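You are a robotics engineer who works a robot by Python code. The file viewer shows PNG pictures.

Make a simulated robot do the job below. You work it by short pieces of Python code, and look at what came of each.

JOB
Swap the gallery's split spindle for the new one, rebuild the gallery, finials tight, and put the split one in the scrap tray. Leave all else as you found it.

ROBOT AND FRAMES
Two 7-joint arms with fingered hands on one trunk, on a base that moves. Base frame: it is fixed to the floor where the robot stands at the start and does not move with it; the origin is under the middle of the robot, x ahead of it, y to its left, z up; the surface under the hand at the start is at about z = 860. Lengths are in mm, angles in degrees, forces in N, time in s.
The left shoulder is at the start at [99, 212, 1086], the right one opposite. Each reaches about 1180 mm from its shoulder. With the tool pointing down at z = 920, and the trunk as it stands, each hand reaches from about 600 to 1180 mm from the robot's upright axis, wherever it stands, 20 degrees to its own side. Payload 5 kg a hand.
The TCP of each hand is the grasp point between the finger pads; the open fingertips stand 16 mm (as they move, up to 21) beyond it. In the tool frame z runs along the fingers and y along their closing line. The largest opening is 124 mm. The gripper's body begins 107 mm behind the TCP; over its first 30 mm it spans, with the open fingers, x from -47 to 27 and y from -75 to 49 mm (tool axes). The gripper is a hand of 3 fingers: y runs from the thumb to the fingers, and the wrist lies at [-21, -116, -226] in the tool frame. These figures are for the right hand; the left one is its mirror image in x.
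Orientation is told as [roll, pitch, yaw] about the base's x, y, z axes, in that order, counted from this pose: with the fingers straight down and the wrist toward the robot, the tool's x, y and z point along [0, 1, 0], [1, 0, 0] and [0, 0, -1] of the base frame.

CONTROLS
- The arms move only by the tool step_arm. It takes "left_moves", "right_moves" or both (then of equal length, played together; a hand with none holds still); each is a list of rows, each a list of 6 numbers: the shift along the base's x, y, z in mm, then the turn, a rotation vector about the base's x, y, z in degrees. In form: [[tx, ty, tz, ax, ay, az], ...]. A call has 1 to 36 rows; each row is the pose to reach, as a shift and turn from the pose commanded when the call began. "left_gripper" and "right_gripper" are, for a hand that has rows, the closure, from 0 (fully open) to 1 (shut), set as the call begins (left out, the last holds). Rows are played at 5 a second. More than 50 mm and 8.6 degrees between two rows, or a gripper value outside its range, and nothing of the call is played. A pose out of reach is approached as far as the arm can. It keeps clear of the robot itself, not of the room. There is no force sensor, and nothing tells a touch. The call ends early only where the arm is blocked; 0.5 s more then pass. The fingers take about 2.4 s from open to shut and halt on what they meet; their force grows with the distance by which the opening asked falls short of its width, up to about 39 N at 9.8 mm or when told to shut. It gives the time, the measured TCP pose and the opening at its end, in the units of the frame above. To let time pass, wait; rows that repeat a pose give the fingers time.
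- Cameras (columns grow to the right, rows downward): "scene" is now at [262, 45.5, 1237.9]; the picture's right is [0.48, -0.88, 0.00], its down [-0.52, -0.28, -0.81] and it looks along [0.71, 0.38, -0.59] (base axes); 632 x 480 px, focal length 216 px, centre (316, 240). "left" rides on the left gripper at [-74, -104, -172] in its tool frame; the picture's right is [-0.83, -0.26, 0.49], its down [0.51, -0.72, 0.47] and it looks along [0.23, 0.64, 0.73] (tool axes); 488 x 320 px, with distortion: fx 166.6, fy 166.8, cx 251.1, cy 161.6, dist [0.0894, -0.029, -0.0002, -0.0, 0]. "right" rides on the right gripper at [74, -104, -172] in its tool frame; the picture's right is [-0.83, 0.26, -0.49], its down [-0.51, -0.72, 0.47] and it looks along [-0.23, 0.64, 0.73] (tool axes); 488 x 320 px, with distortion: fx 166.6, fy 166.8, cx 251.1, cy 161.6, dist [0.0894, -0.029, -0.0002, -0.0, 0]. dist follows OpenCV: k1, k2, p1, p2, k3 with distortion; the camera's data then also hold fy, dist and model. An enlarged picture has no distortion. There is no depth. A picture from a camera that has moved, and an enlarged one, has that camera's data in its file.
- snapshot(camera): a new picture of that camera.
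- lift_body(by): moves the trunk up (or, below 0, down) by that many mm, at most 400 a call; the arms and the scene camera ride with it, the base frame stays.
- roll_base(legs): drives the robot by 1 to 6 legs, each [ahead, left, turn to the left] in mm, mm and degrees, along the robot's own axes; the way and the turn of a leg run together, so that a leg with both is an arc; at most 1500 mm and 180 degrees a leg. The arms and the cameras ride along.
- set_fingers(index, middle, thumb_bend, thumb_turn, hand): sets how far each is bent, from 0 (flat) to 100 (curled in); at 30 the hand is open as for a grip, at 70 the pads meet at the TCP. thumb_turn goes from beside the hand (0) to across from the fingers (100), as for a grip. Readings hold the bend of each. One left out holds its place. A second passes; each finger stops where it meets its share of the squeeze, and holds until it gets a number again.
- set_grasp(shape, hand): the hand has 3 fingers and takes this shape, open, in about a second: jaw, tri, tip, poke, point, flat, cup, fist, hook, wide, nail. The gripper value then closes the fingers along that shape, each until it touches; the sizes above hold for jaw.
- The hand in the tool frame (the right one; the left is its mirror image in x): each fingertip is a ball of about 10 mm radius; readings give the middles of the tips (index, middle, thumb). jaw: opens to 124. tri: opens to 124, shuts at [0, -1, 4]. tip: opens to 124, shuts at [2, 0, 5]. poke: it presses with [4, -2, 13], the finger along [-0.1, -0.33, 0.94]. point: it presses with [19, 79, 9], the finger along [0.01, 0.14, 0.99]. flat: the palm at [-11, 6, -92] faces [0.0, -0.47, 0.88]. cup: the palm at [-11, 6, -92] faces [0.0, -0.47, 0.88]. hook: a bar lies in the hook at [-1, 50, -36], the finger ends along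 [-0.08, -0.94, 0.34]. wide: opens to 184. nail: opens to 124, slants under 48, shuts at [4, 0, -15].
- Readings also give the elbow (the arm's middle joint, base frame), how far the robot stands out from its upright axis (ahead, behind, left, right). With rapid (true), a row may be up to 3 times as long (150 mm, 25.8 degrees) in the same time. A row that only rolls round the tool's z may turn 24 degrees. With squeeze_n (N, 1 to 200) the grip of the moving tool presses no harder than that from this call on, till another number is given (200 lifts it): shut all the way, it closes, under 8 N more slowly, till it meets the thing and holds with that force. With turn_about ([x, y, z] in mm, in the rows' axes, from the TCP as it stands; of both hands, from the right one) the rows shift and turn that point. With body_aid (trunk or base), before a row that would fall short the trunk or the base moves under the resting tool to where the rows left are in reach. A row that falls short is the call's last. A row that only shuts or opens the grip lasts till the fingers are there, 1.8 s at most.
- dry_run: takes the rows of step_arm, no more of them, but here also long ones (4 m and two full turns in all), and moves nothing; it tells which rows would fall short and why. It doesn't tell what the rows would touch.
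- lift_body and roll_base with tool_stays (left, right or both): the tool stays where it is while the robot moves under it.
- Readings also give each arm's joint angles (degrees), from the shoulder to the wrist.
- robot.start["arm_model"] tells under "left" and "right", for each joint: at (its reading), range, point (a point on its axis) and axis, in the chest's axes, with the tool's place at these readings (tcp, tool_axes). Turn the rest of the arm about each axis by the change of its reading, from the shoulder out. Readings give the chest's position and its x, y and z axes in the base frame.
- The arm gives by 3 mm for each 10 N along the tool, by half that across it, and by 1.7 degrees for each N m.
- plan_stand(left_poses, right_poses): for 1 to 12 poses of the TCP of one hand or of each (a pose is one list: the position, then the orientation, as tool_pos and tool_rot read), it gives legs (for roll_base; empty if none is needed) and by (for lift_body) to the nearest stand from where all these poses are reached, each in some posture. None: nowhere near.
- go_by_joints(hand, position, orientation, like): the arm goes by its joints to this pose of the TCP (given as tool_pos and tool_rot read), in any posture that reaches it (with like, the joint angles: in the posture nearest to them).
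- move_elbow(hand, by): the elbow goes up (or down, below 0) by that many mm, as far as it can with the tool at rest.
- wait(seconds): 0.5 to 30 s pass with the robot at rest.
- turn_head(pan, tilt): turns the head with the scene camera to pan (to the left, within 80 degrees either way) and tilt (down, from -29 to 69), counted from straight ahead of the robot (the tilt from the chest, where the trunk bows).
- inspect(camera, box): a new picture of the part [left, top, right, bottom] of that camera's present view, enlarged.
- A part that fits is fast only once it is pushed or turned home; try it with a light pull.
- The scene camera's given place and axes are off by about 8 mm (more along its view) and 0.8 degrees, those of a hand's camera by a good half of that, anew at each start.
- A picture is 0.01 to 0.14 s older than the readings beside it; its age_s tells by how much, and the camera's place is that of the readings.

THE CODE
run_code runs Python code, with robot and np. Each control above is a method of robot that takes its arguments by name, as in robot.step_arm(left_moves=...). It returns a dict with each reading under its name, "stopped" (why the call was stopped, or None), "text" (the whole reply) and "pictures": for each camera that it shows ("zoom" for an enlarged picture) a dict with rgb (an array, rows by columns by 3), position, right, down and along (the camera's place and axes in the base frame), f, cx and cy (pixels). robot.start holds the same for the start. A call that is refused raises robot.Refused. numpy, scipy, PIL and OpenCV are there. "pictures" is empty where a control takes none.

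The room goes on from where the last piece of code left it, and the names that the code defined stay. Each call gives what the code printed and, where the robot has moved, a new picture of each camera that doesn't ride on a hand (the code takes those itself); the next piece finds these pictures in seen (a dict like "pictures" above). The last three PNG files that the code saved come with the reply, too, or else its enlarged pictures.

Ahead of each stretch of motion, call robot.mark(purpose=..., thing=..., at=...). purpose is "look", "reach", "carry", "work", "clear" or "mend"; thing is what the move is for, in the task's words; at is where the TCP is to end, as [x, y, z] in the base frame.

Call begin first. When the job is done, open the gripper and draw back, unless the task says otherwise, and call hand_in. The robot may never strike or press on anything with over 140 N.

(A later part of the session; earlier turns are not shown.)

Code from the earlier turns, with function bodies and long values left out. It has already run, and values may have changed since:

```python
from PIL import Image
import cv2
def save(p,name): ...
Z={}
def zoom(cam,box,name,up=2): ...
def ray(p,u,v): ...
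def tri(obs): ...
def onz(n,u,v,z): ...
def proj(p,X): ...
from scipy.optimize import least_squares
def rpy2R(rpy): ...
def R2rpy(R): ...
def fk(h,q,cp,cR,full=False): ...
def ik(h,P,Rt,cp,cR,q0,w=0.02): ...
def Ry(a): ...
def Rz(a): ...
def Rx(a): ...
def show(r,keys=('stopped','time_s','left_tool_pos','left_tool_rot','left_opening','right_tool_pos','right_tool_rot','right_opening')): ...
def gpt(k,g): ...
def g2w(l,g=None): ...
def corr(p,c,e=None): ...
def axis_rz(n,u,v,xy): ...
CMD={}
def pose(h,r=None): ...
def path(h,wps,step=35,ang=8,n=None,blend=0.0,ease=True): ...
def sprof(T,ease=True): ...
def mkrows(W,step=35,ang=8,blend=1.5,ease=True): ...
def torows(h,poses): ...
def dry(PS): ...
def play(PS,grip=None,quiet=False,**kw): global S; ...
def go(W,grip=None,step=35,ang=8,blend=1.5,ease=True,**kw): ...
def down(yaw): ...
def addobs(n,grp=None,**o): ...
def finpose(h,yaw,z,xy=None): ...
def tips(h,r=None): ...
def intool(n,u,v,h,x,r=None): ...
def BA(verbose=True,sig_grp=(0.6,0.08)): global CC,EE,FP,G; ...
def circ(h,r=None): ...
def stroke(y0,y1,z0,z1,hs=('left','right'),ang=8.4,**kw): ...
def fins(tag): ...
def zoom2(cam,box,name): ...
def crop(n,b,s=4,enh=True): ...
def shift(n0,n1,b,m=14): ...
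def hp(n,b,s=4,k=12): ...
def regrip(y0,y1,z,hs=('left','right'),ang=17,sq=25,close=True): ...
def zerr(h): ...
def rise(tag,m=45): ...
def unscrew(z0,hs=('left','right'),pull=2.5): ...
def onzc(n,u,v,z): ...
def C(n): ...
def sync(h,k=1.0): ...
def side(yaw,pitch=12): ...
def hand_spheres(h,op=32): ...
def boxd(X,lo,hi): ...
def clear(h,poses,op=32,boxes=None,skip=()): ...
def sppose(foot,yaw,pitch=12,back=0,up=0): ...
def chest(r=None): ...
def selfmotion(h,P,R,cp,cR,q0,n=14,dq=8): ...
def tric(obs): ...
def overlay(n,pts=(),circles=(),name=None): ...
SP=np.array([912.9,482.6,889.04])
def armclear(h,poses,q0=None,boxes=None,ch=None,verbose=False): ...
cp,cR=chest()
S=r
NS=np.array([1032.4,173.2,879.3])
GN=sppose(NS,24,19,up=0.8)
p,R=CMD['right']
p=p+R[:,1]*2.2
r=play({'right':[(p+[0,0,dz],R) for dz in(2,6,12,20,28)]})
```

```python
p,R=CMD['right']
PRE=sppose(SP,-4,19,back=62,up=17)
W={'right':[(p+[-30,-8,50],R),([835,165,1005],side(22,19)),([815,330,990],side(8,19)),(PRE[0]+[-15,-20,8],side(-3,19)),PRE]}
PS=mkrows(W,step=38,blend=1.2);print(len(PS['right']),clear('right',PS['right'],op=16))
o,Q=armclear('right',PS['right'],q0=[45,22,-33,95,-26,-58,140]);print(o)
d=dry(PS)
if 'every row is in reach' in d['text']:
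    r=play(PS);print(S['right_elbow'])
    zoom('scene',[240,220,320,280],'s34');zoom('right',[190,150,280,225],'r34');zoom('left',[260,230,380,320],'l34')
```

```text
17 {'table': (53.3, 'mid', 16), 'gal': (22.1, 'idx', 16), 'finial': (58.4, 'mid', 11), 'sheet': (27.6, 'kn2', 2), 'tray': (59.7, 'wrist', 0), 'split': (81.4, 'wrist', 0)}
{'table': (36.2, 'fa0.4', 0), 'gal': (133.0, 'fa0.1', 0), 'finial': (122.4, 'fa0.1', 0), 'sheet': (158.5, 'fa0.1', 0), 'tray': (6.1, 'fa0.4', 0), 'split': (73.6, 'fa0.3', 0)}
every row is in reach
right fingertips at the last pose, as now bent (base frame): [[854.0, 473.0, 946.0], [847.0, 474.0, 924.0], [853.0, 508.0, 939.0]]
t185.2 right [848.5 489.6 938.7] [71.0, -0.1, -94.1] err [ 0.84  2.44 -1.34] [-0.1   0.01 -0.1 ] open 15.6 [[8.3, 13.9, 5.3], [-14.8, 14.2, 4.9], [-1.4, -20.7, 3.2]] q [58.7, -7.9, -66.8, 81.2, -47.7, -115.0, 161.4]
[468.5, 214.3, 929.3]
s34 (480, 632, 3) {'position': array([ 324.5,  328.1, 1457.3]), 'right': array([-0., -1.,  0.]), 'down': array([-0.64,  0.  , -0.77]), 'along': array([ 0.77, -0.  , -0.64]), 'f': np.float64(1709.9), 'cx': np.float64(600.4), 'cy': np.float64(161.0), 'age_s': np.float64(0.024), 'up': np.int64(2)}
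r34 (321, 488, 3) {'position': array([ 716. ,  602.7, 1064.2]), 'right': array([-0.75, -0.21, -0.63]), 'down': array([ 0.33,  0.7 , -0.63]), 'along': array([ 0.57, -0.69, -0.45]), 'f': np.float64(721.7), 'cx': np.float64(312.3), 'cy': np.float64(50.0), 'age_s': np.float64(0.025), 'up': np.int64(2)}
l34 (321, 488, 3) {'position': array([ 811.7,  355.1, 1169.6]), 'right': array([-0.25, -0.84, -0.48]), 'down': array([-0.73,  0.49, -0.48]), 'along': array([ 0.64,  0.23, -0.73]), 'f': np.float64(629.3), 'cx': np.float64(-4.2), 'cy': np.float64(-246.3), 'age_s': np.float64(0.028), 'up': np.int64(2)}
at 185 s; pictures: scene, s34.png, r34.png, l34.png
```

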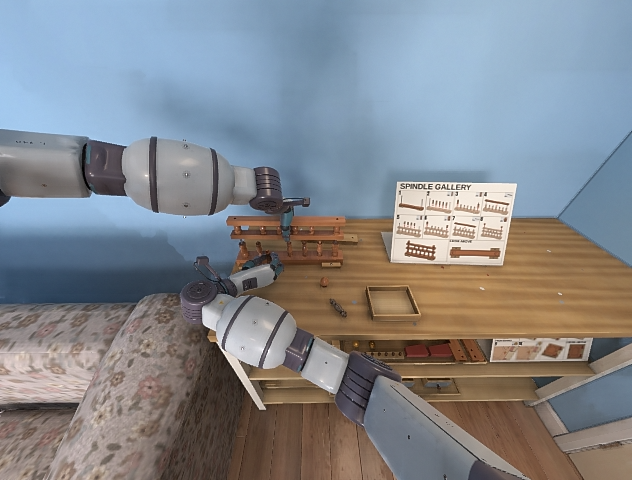

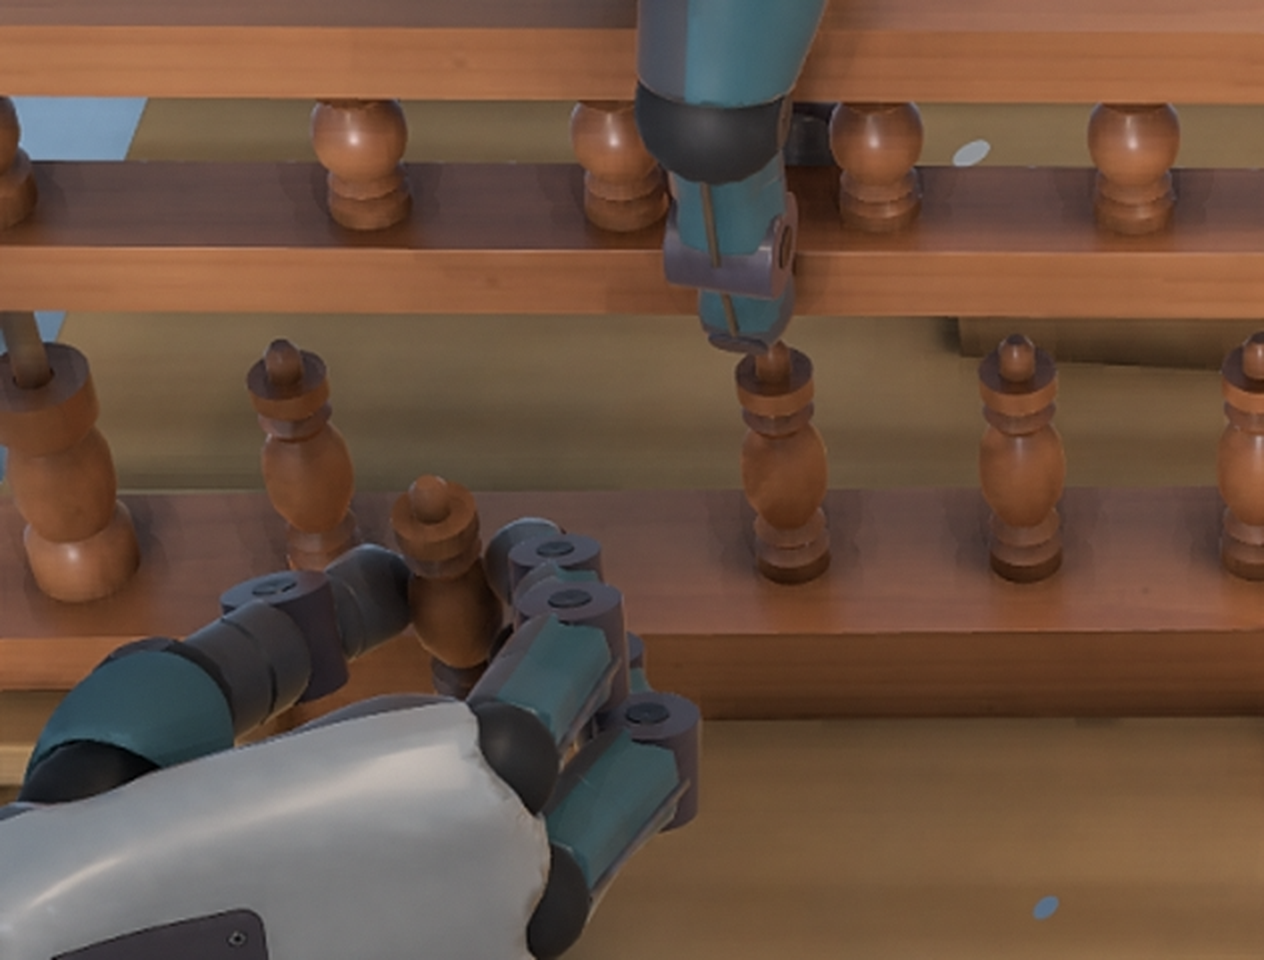

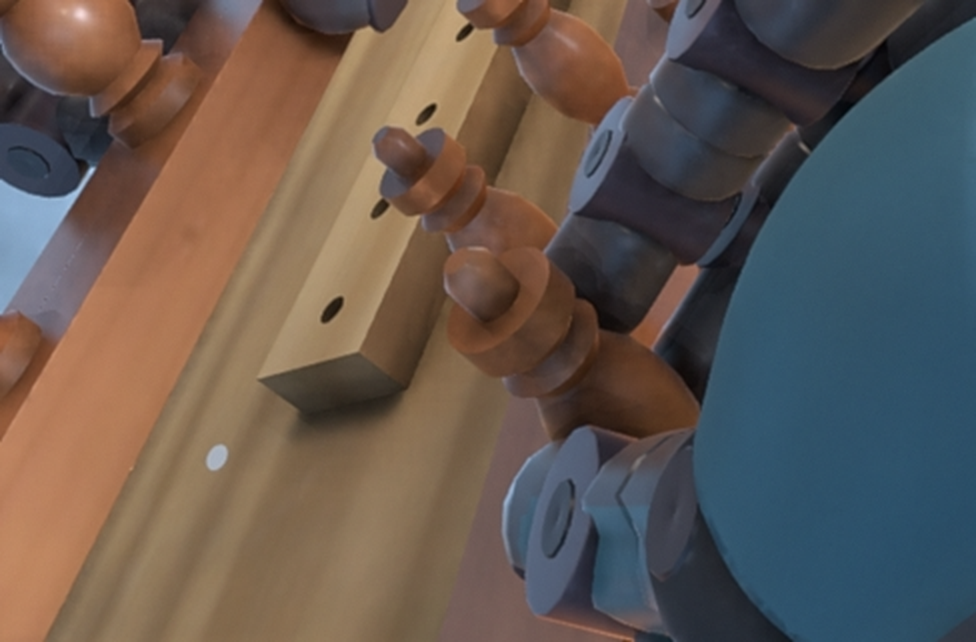

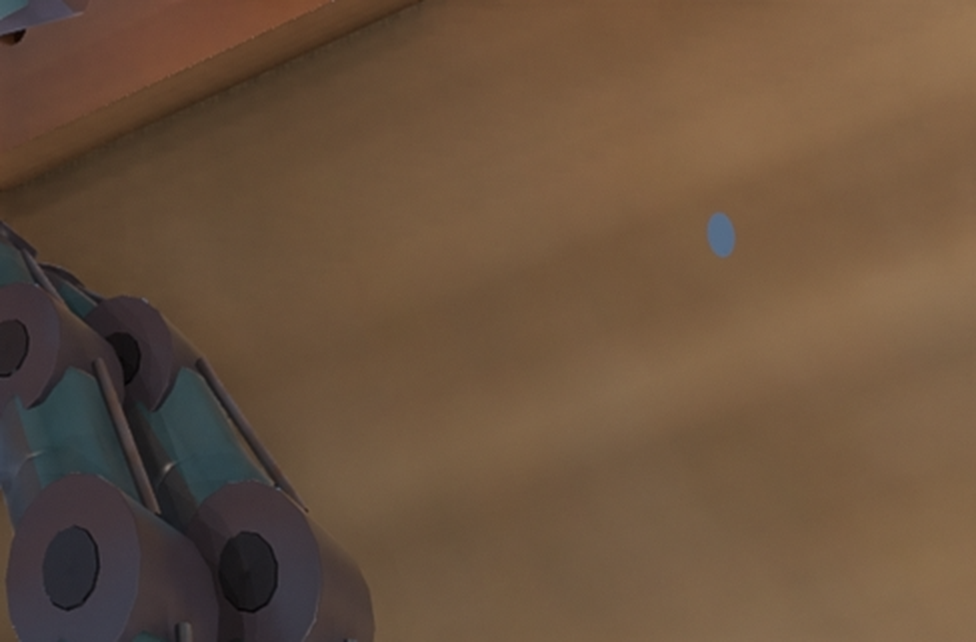

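```python
zoom('left',[215,245,305,320],'l34b')
zoom('scene',[255,245,285,270],'s34b')
```

```text
l34b (321, 488, 3) {'position': array([ 811.7,  355.1, 1169.6]), 'right': array([-0.25, -0.84, -0.48]), 'down': array([-0.73,  0.49, -0.48]), 'along': array([ 0.64,  0.23, -0.73]), 'f': np.float64(775.0), 'cx': np.float64(204.0), 'cy': np.float64(-377.7), 'age_s': np.float64(0.028), 'up': np.int64(2)}
s34b (480, 632, 3) {'position': array([ 324.5,  328.1, 1457.3]), 'right': array([-0., -1.,  0.]), 'down': array([-0.64,  0.  , -0.77]), 'along': array([ 0.77, -0.  , -0.64]), 'f': np.float64(3463.0), 'cx': np.float64(1052.0), 'cy': np.float64(-40.0), 'age_s': np.float64(0.024), 'up': np.int64(2)}
at 185 s; pictures: l34b.png, s34b.png
```

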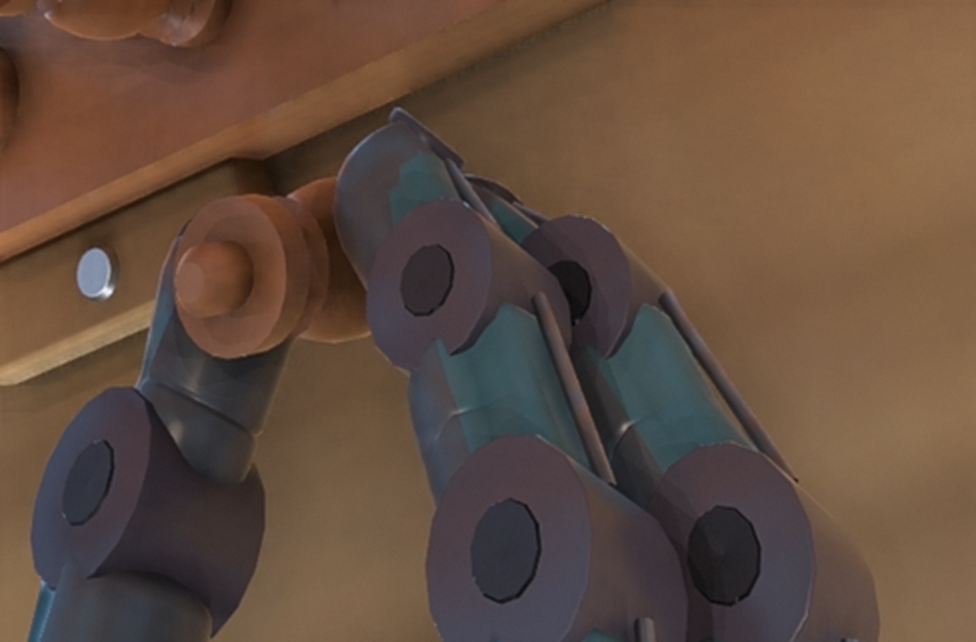

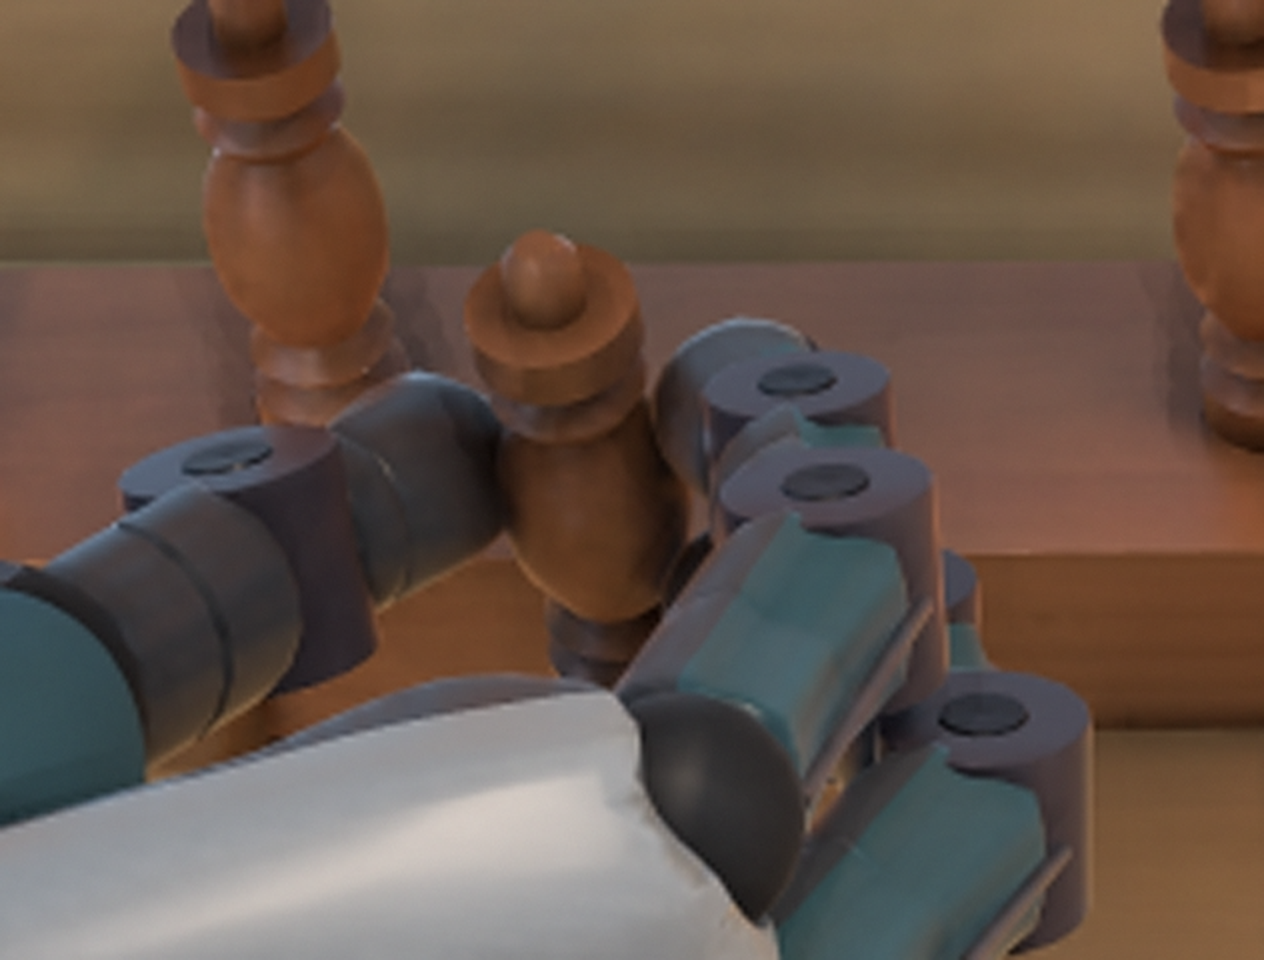

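```python
PROF=[(69.6,2.2),(66,4),(60,4),(60,9),(54.5,9),(48.5,7.8),(44,6.5),(37,9.2),(29.5,10),(22,9.2),(15,6.5),(11,7.8),(5.5,9),(0,9),(-6,4),(-9.6,2.2)]
def rings(n,items,name=None):
    p=Z[n];up=p.get('up',1);im=cv2.resize(p['rgb'],None,fx=up,fy=up,interpolation=cv2.INTER_CUBIC).copy();q=C(n)
    for foot,u,prof in items:
        e1=np.cross(u,[1,0.1,0.05]);e1/=np.linalg.norm(e1);e2=np.cross(u,e1);t=np.linspace(0,2*np.pi,40)[:,None]
        for z,r in prof:
            U=proj(q,foot+u*z+r*(np.cos(t)*e1+np.sin(t)*e2));cv2.polylines(im,[np.round(U*4).astype(np.int32)],True,(0,255,0),1,cv2.LINE_AA,2)
    Image.fromarray(im).save((name or n+'o')+'.png')
def fitaxis(feat,x0,sig=1.0):
    ns=sorted(feat)
    def f(x):
        u=np.r_[x[3:5],1.];u/=np.linalg.norm(u);res=[]
        for i,n in enumerate(ns):
            q=C(n);k=q['f']*q['up']/((x[:3]-q['position'])@q['along'])
            for z,uv,w in feat[n]: res+=list((proj(q,x[:3]+u*z)-uv)/k/0.25*np.array(w)-x[5+2*i:7+2*i]/0.25*np.array(w))
        return np.r_[res,x[5:]/sig]
    s=least_squares(f,np.r_[x0,0,0,np.zeros(2*len(ns))]);u=np.r_[s.x[3:5],1.];u/=np.linalg.norm(u)
    print('foot',s.x[:3],'tilt deg',np.degrees(s.x[3:5]),'off',s.x[5:],'rms',np.sqrt((s.fun**2).mean()));return s.x[:3],u
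feat={'s34b':[(69.6,(540,243),(1,.7)),(60,(550.5,305),(1,1)),(29.5,(594,495),(1,.3))],
'l34b':[(69.6,(188,272),(.7,.7)),(60,(232,276),(1,1)),(29.5,(335,260),(.1,1))],
'r34':[(69.6,(460,266),(.7,.7)),(60,(497,300),(1,1)),(29.5,(615,400),(.3,.3))]}
foot,u=fitaxis(feat,[852,490,905])
for n in feat: rings(n,[(foot,u,[PROF[i] for i in(0,3,4,5,8,11,13,15)])]+[(g2w([0,y,G['hb']]),np.array([0,0,1.]),[PROF[i] for i in(0,3,4,8,13)]) for y in(0,112)])
```

```text
foot [853.03 491.77 905.09] tilt deg [-2.86  0.08] off [ 1.96 -0.06 -0.92  0.89 -0.3  -0.21] rms 1.5048147407374486
at 185 s; pictures: s34bo.png, l34bo.png, r34o.png
```

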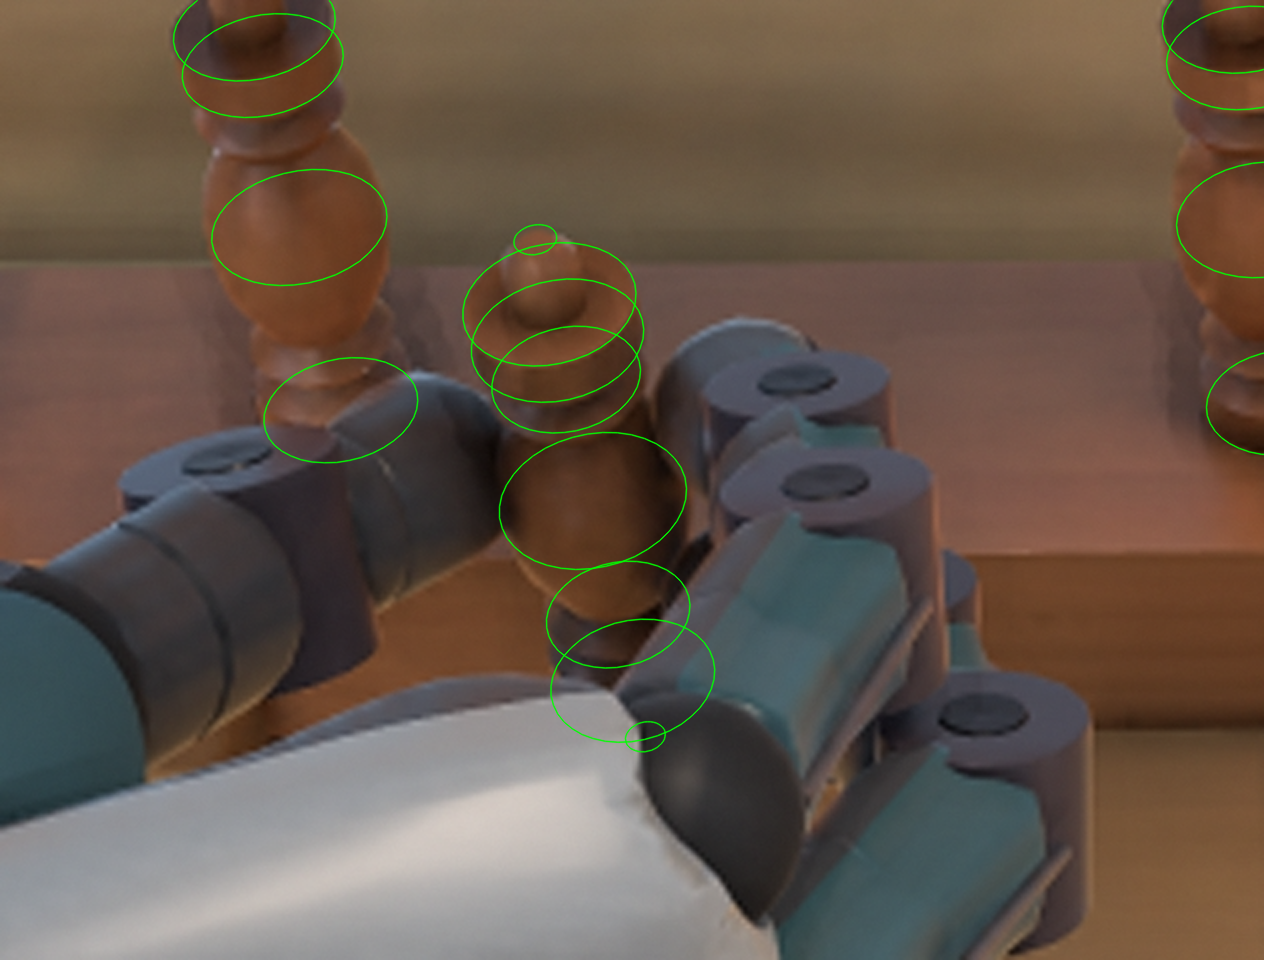

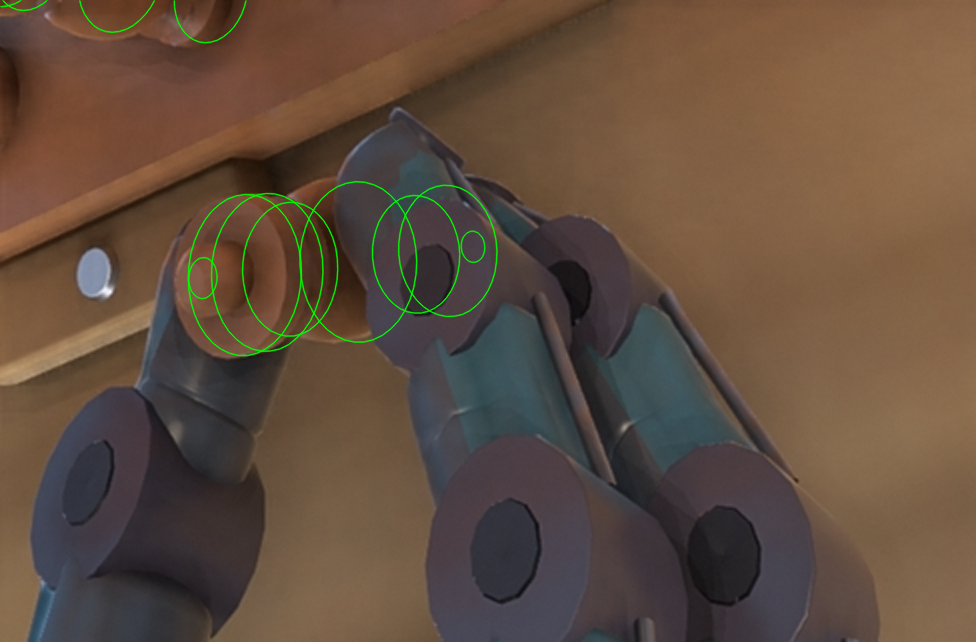

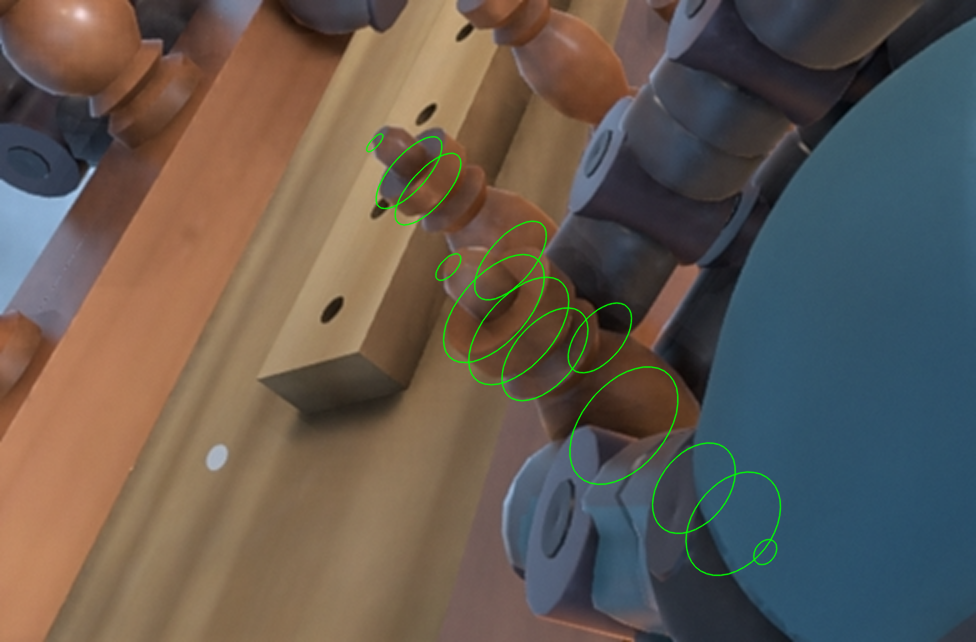

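```python
p,R=pose('right');foot_t=R.T@(foot-p)+R.T@np.array([0.4,-0.2,0]);u_t=R.T@u;print(foot_t,u_t)
sync('right',0.7)
HOLE=np.array([913.2,482.7,889.04])
RI=side(-4,21.5);print(RI@u_t)
def inspose(h,d=(0,0)): return (HOLE+[d[0],d[1],h]-RI@foot_t,RI)
r=go({'right':[(inspose(15)[0]-[30,-2,0],RI),inspose(13)]},step=16,blend=0.5)
p,R=pose('right');print('foot',p+R@foot_t,'tip',p+R@(foot_t-u_t*9.6))
zoom('scene',[255,232,295,262],'s35');zoom('right',[180,145,280,235],'r35');zoom('left',[225,215,315,290],'l35')
for n in('s35','r35','l35'): rings(n,[(p+R@foot_t,R@u_t,[PROF[i] for i in(0,3,4,8,13,15)])]+[(g2w([0,y,G['hb']]),np.array([0,0,1.]),[PROF[i] for i in(0,3,4,8,13)]) for y in(0,112)])
```

```text
[-30.22  -2.38  15.46] [ 0.93  0.   -0.37]
[-0.01 -0.    1.  ]
t186.8 right [909.  480.2 936.6] [68.5, -0.3, -94.1] err [-0.74 -0.36  0.78] [-0.3   0.02 -0.1 ] open 14.3 [[8.3, 14.8, 5.1], [-14.8, 14.2, 4.9], [-0.6, -19.6, 3.2]] q [69.3, -6.2, -72.7, 74.0, -30.7, -114.5, 168.2]
foot [912.45 482.16 902.8 ] tip [912.51 482.14 893.2 ]
s35 (480, 632, 3) {'position': array([ 324.3,  328. , 1457.5]), 'right': array([-0., -1., -0.]), 'down': array([-0.64,  0.  , -0.77]), 'along': array([ 0.77, -0.  , -0.64]), 'f': np.float64(3419.7), 'cx': np.float64(963.8), 'cy': np.float64(129.4), 'age_s': np.float64(0.042), 'up': np.int64(2)}
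r35 (321, 488, 3) {'position': array([ 783.7,  592.8, 1066.5]), 'right': array([-0.78, -0.21, -0.59]), 'down': array([ 0.3 ,  0.7 , -0.65]), 'along': array([ 0.55, -0.68, -0.48]), 'f': np.float64(603.5), 'cx': np.float64(318.5), 'cy': np.float64(59.9), 'age_s': np.float64(0.043), 'up': np.int64(2)}
l35 (321, 488, 3) {'position': array([ 811.7,  355.1, 1169.8]), 'right': array([-0.25, -0.84, -0.48]), 'down': array([-0.73,  0.49, -0.48]), 'along': array([ 0.64,  0.23, -0.73]), 'f': np.float64(754.6), 'cx': np.float64(160.4), 'cy': np.float64(-237.2), 'age_s': np.float64(0.046), 'up': np.int64(2)}
at 187 s; pictures: scene, s35o.png, r35o.png, l35o.png
```

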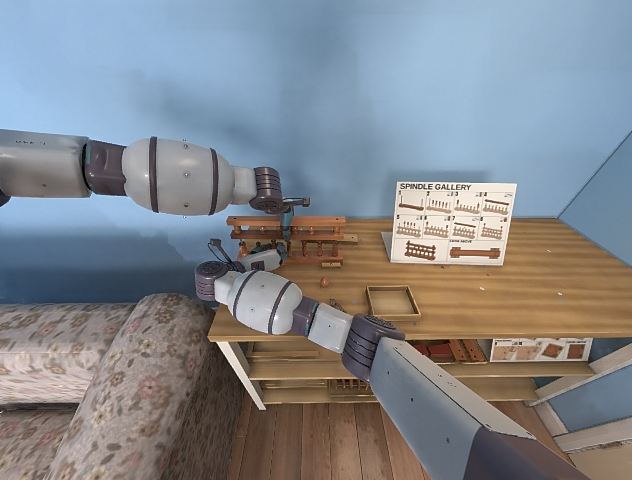

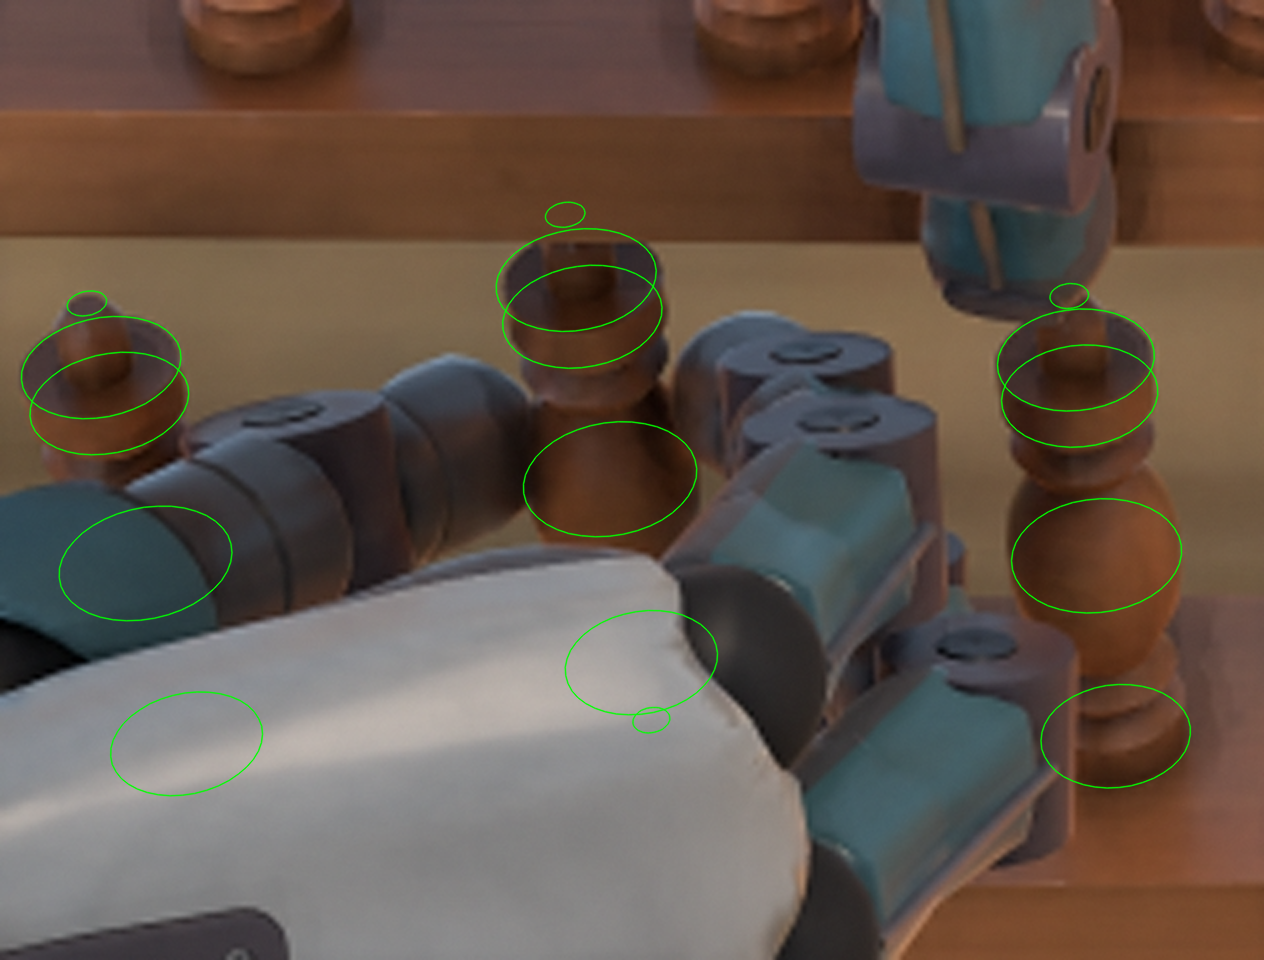

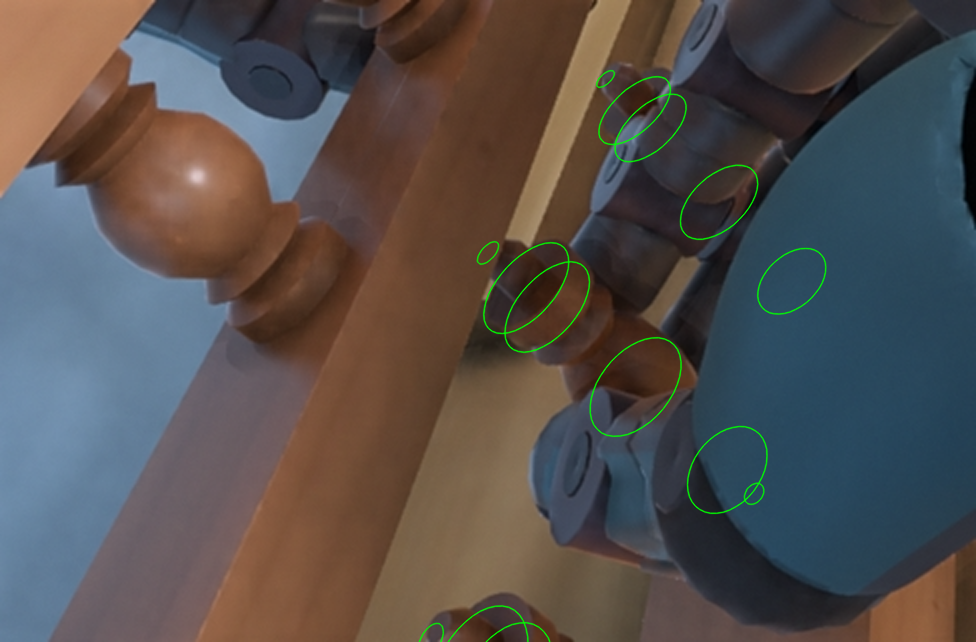

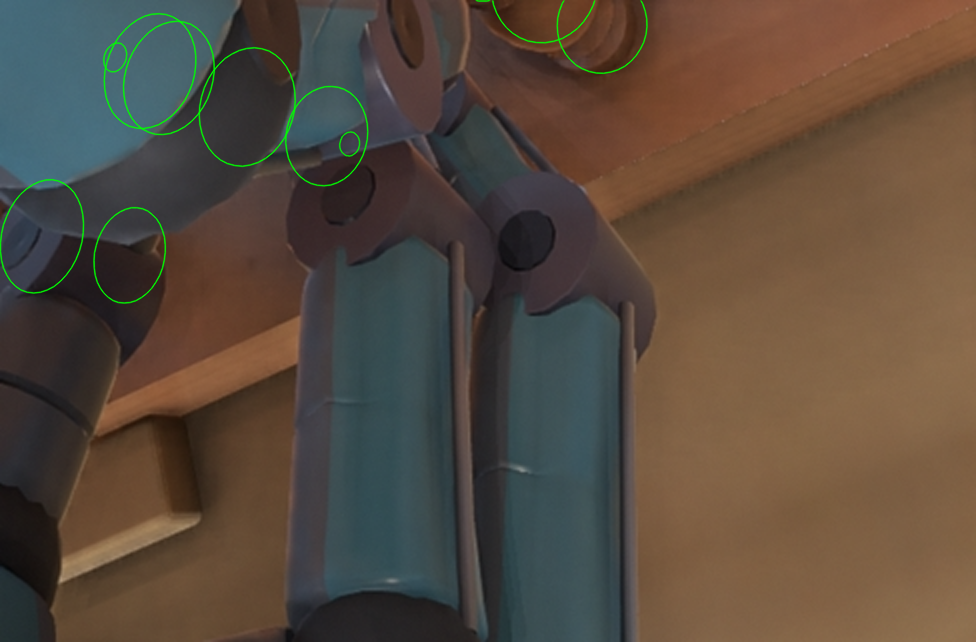

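```python
def look_ins(tag):
    p,R=pose('right');print('foot',p+R@foot_t)
    zoom('scene',[255,232,295,262],'s'+tag);zoom('right',[180,145,280,235],'r'+tag)
    for n in('s'+tag,'r'+tag): rings(n,[(p+R@foot_t,R@u_t,[PROF[i] for i in(0,3,4,8,13,15)])]+[(g2w([0,y,G['hb']]),np.array([0,0,1.]),[PROF[i] for i in(0,3,4,8,13)]) for y in(0,112)])
D=(0.7,0.9)
r=play({'right':[inspose(h,D) for h in(11.5,9.5,7.5,5.5,3.5)]})
look_ins('36')
```

```text
t188.2 right [909.5 480.3 927.3] [68.4, -0.2, -94.1] err [-0.94 -1.16  0.98] [-0.19  0.11 -0.1 ] open 14.9 [[8.3, 14.8, 5.1], [-14.7, 12.4, 5.4], [-0.2, -19.7, 3.2]] q [70.9, -5.9, -75.5, 72.9, -27.0, -114.8, 171.1]
foot [912.9  482.32 893.5 ]
s36 (480, 632, 3) {'position': array([ 324.1,  328.1, 1457.4]), 'right': array([-0., -1.,  0.]), 'down': array([-0.64,  0.  , -0.77]), 'along': array([ 0.77, -0.  , -0.64]), 'f': np.float64(3419.7), 'cx': np.float64(963.8), 'cy': np.float64(129.4), 'age_s': np.float64(0.027), 'up': np.int64(2)}
r36 (321, 488, 3) {'position': array([ 784.1,  593.3, 1057.7]), 'right': array([-0.78, -0.21, -0.59]), 'down': array([ 0.3 ,  0.7 , -0.65]), 'along': array([ 0.55, -0.68, -0.48]), 'f': np.float64(603.5), 'cx': np.float64(318.5), 'cy': np.float64(59.9), 'age_s': np.float64(0.028), 'up': np.int64(2)}
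at 188 s; pictures: scene, r36.png, s36o.png, r36o.png
```

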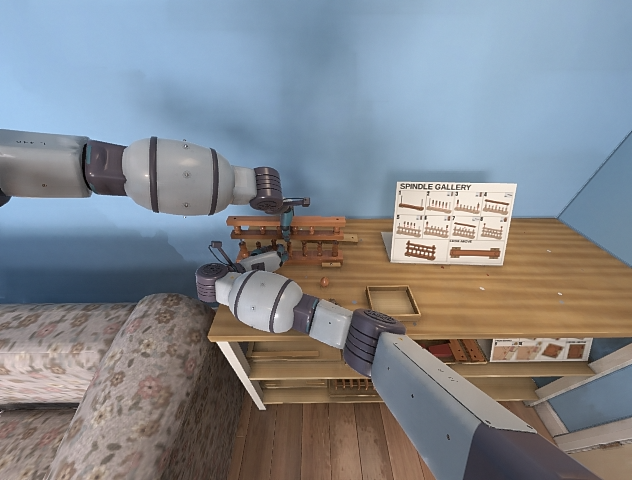

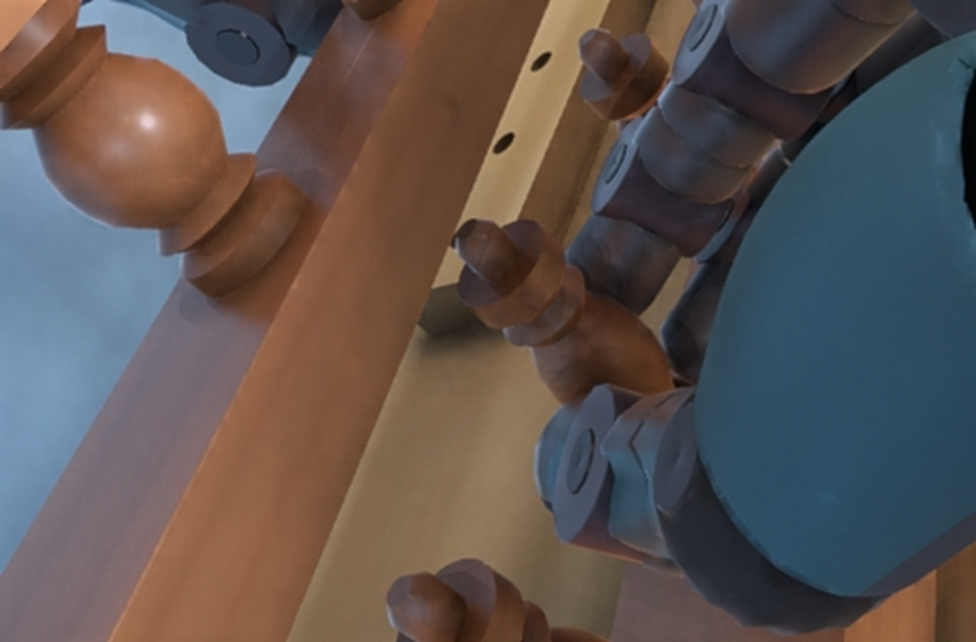

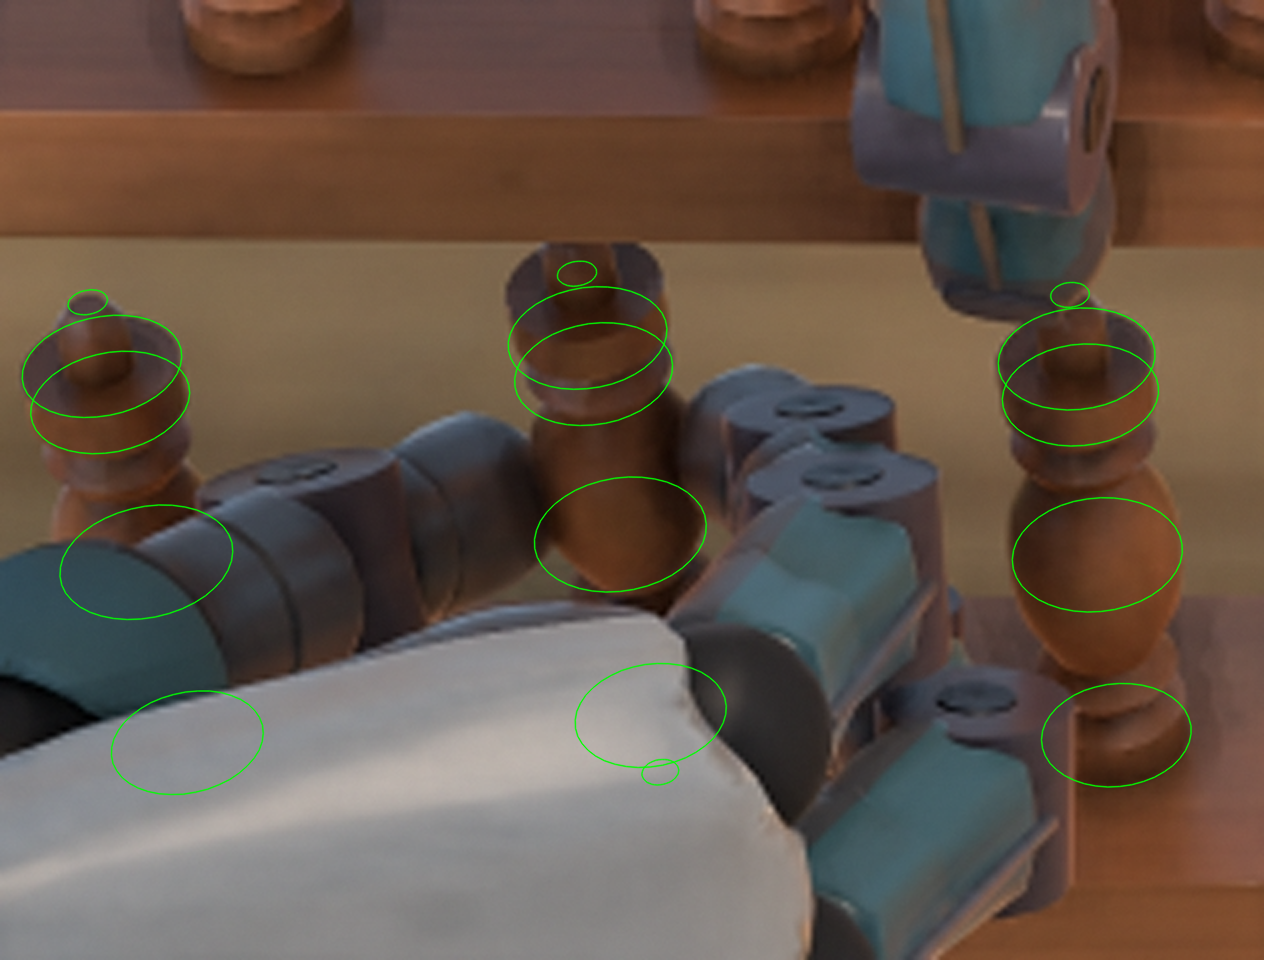

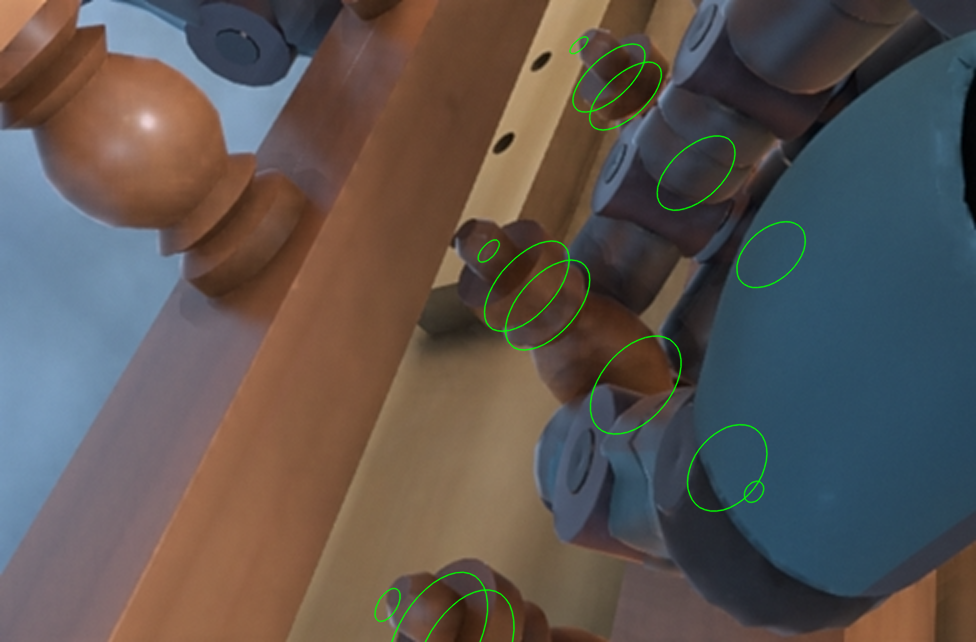

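```python
zoom('scene',[262,236,286,254],'s36b');zoom('right',[205,160,265,210],'r36b');zoom('left',[235,205,315,275],'l36b')
```

```text
s36b (480, 632, 3) {'position': array([ 324.1,  328.1, 1457.4]), 'right': array([-0., -1.,  0.]), 'down': array([-0.64,  0.  , -0.77]), 'along': array([ 0.77, -0.  , -0.64]), 'f': np.float64(3463.0), 'cx': np.float64(988.0), 'cy': np.float64(160.0), 'age_s': np.float64(0.027), 'up': np.int64(2)}
r36b (321, 488, 3) {'position': array([ 784.1,  593.3, 1057.7]), 'right': array([-0.78, -0.21, -0.59]), 'down': array([ 0.3 ,  0.7 , -0.65]), 'along': array([ 0.55, -0.68, -0.48]), 'f': np.float64(1080.4), 'cx': np.float64(347.2), 'cy': np.float64(10.1), 'age_s': np.float64(0.028), 'up': np.int64(2)}
l36b (321, 488, 3) {'position': array([ 812. ,  354.8, 1168.5]), 'right': array([-0.25, -0.84, -0.48]), 'down': array([-0.73,  0.49, -0.48]), 'along': array([ 0.64,  0.23, -0.73]), 'f': np.float64(798.9), 'cx': np.float64(131.5), 'cy': np.float64(-204.6), 'age_s': np.float64(0.031), 'up': np.int64(2)}
at 188 s; pictures: s36b.png, r36b.png, l36b.png
```

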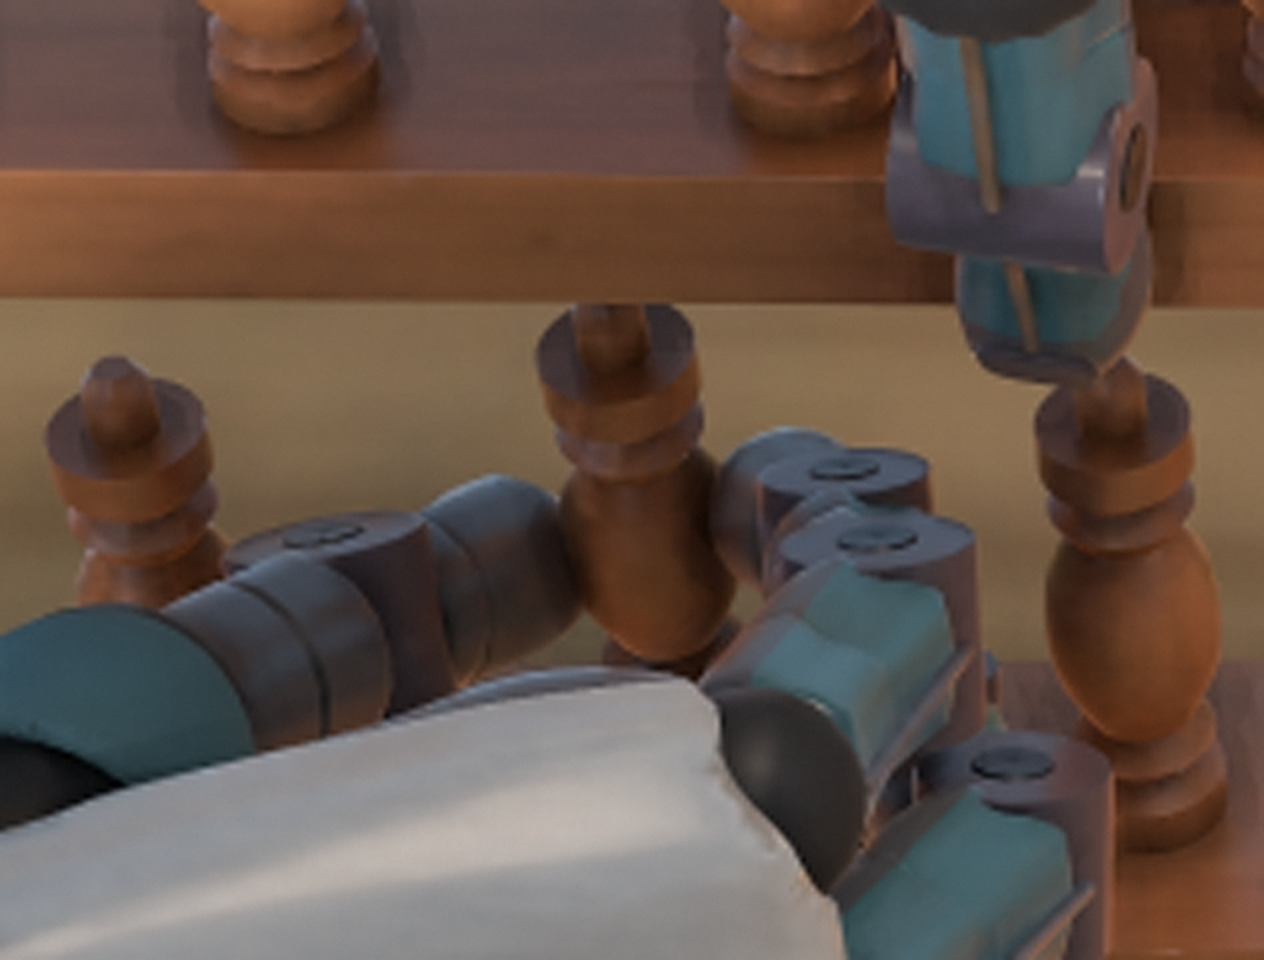

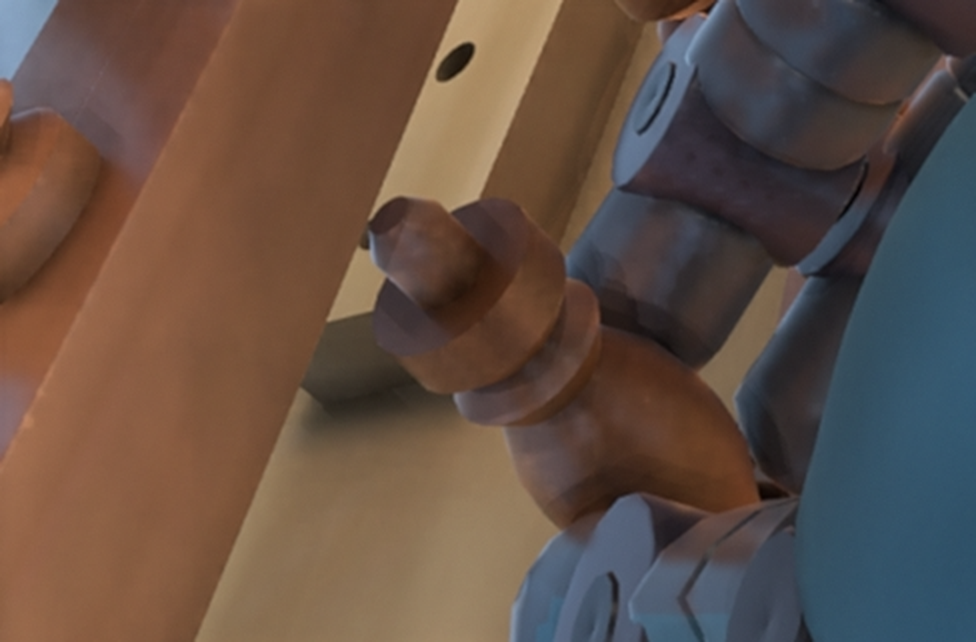

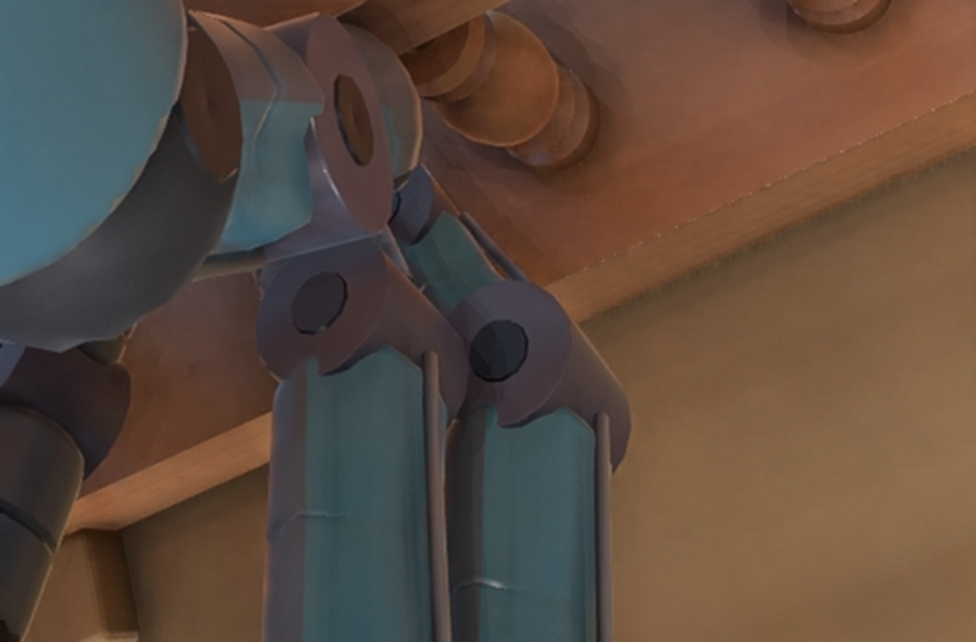

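```python
from scipy import ndimage as ndi
def ringpts(foot,u,z,r,n=48):
    e1=np.cross(u,[1,0.1,0.05]);e1/=np.linalg.norm(e1);e2=np.cross(u,e1);t=np.linspace(0,2*np.pi,n,endpoint=False)[:,None]
    return foot+u*z+r*(np.cos(t)*e1+np.sin(t)*e2)
def sil_dist(q,foot,u,prof,uv):
    """signed distance (mm) of the rays through uv from the body of revolution's outline"""
    zz=np.concatenate([np.linspace(a[0],b[0],12) for a,b in zip(prof[:-1],prof[1:])]);rr=np.concatenate([np.linspace(a[1],b[1],12) for a,b in zip(prof[:-1],prof[1:])])
    out=[]
    for a,b in uv:
        o,d=ray(q,a,b);t=((foot-o)@u+zz)/(d@u);X=o+t[:,None]*d-foot-zz[:,None]*u
        out.append((np.linalg.norm(X,axis=1)-rr).min())
    return np.array(out)
zoom('right',[205,135,275,195],'r36c');zoom('right',[195,205,265,265],'r36d')
def grid(n,step=50):
    p=Z[n];up=p['up'];im=cv2.resize(p['rgb'],None,fx=up,fy=up,interpolation=cv2.INTER_CUBIC)
    im=(255*(im/255.)**0.7).astype(np.uint8).copy()
    for x in range(0,im.shape[1],step):
        for y in range(0,im.shape[0],step): cv2.circle(im,(x,y),1,(0,255,0),-1)
    Image.fromarray(im).save(n+'g.png')
for n in('r36b','r36c','r36d'): grid(n)
```

```text
r36c (321, 488, 3) {'position': array([ 784.1,  593.3, 1057.7]), 'right': array([-0.78, -0.21, -0.59]), 'down': array([ 0.3 ,  0.7 , -0.65]), 'along': array([ 0.55, -0.68, -0.48]), 'f': np.float64(895.9), 'cx': np.float64(303.0), 'cy': np.float64(142.2), 'age_s': np.float64(0.028), 'up': np.int64(2)}
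r36d (321, 488, 3) {'position': array([ 784.1,  593.3, 1057.7]), 'right': array([-0.78, -0.21, -0.59]), 'down': array([ 0.3 ,  0.7 , -0.65]), 'along': array([ 0.55, -0.68, -0.48]), 'f': np.float64(927.9), 'cx': np.float64(359.4), 'cy': np.float64(-238.2), 'age_s': np.float64(0.028), 'up': np.int64(2)}
at 188 s; pictures: r36bg.png, r36cg.png, r36dg.png
```

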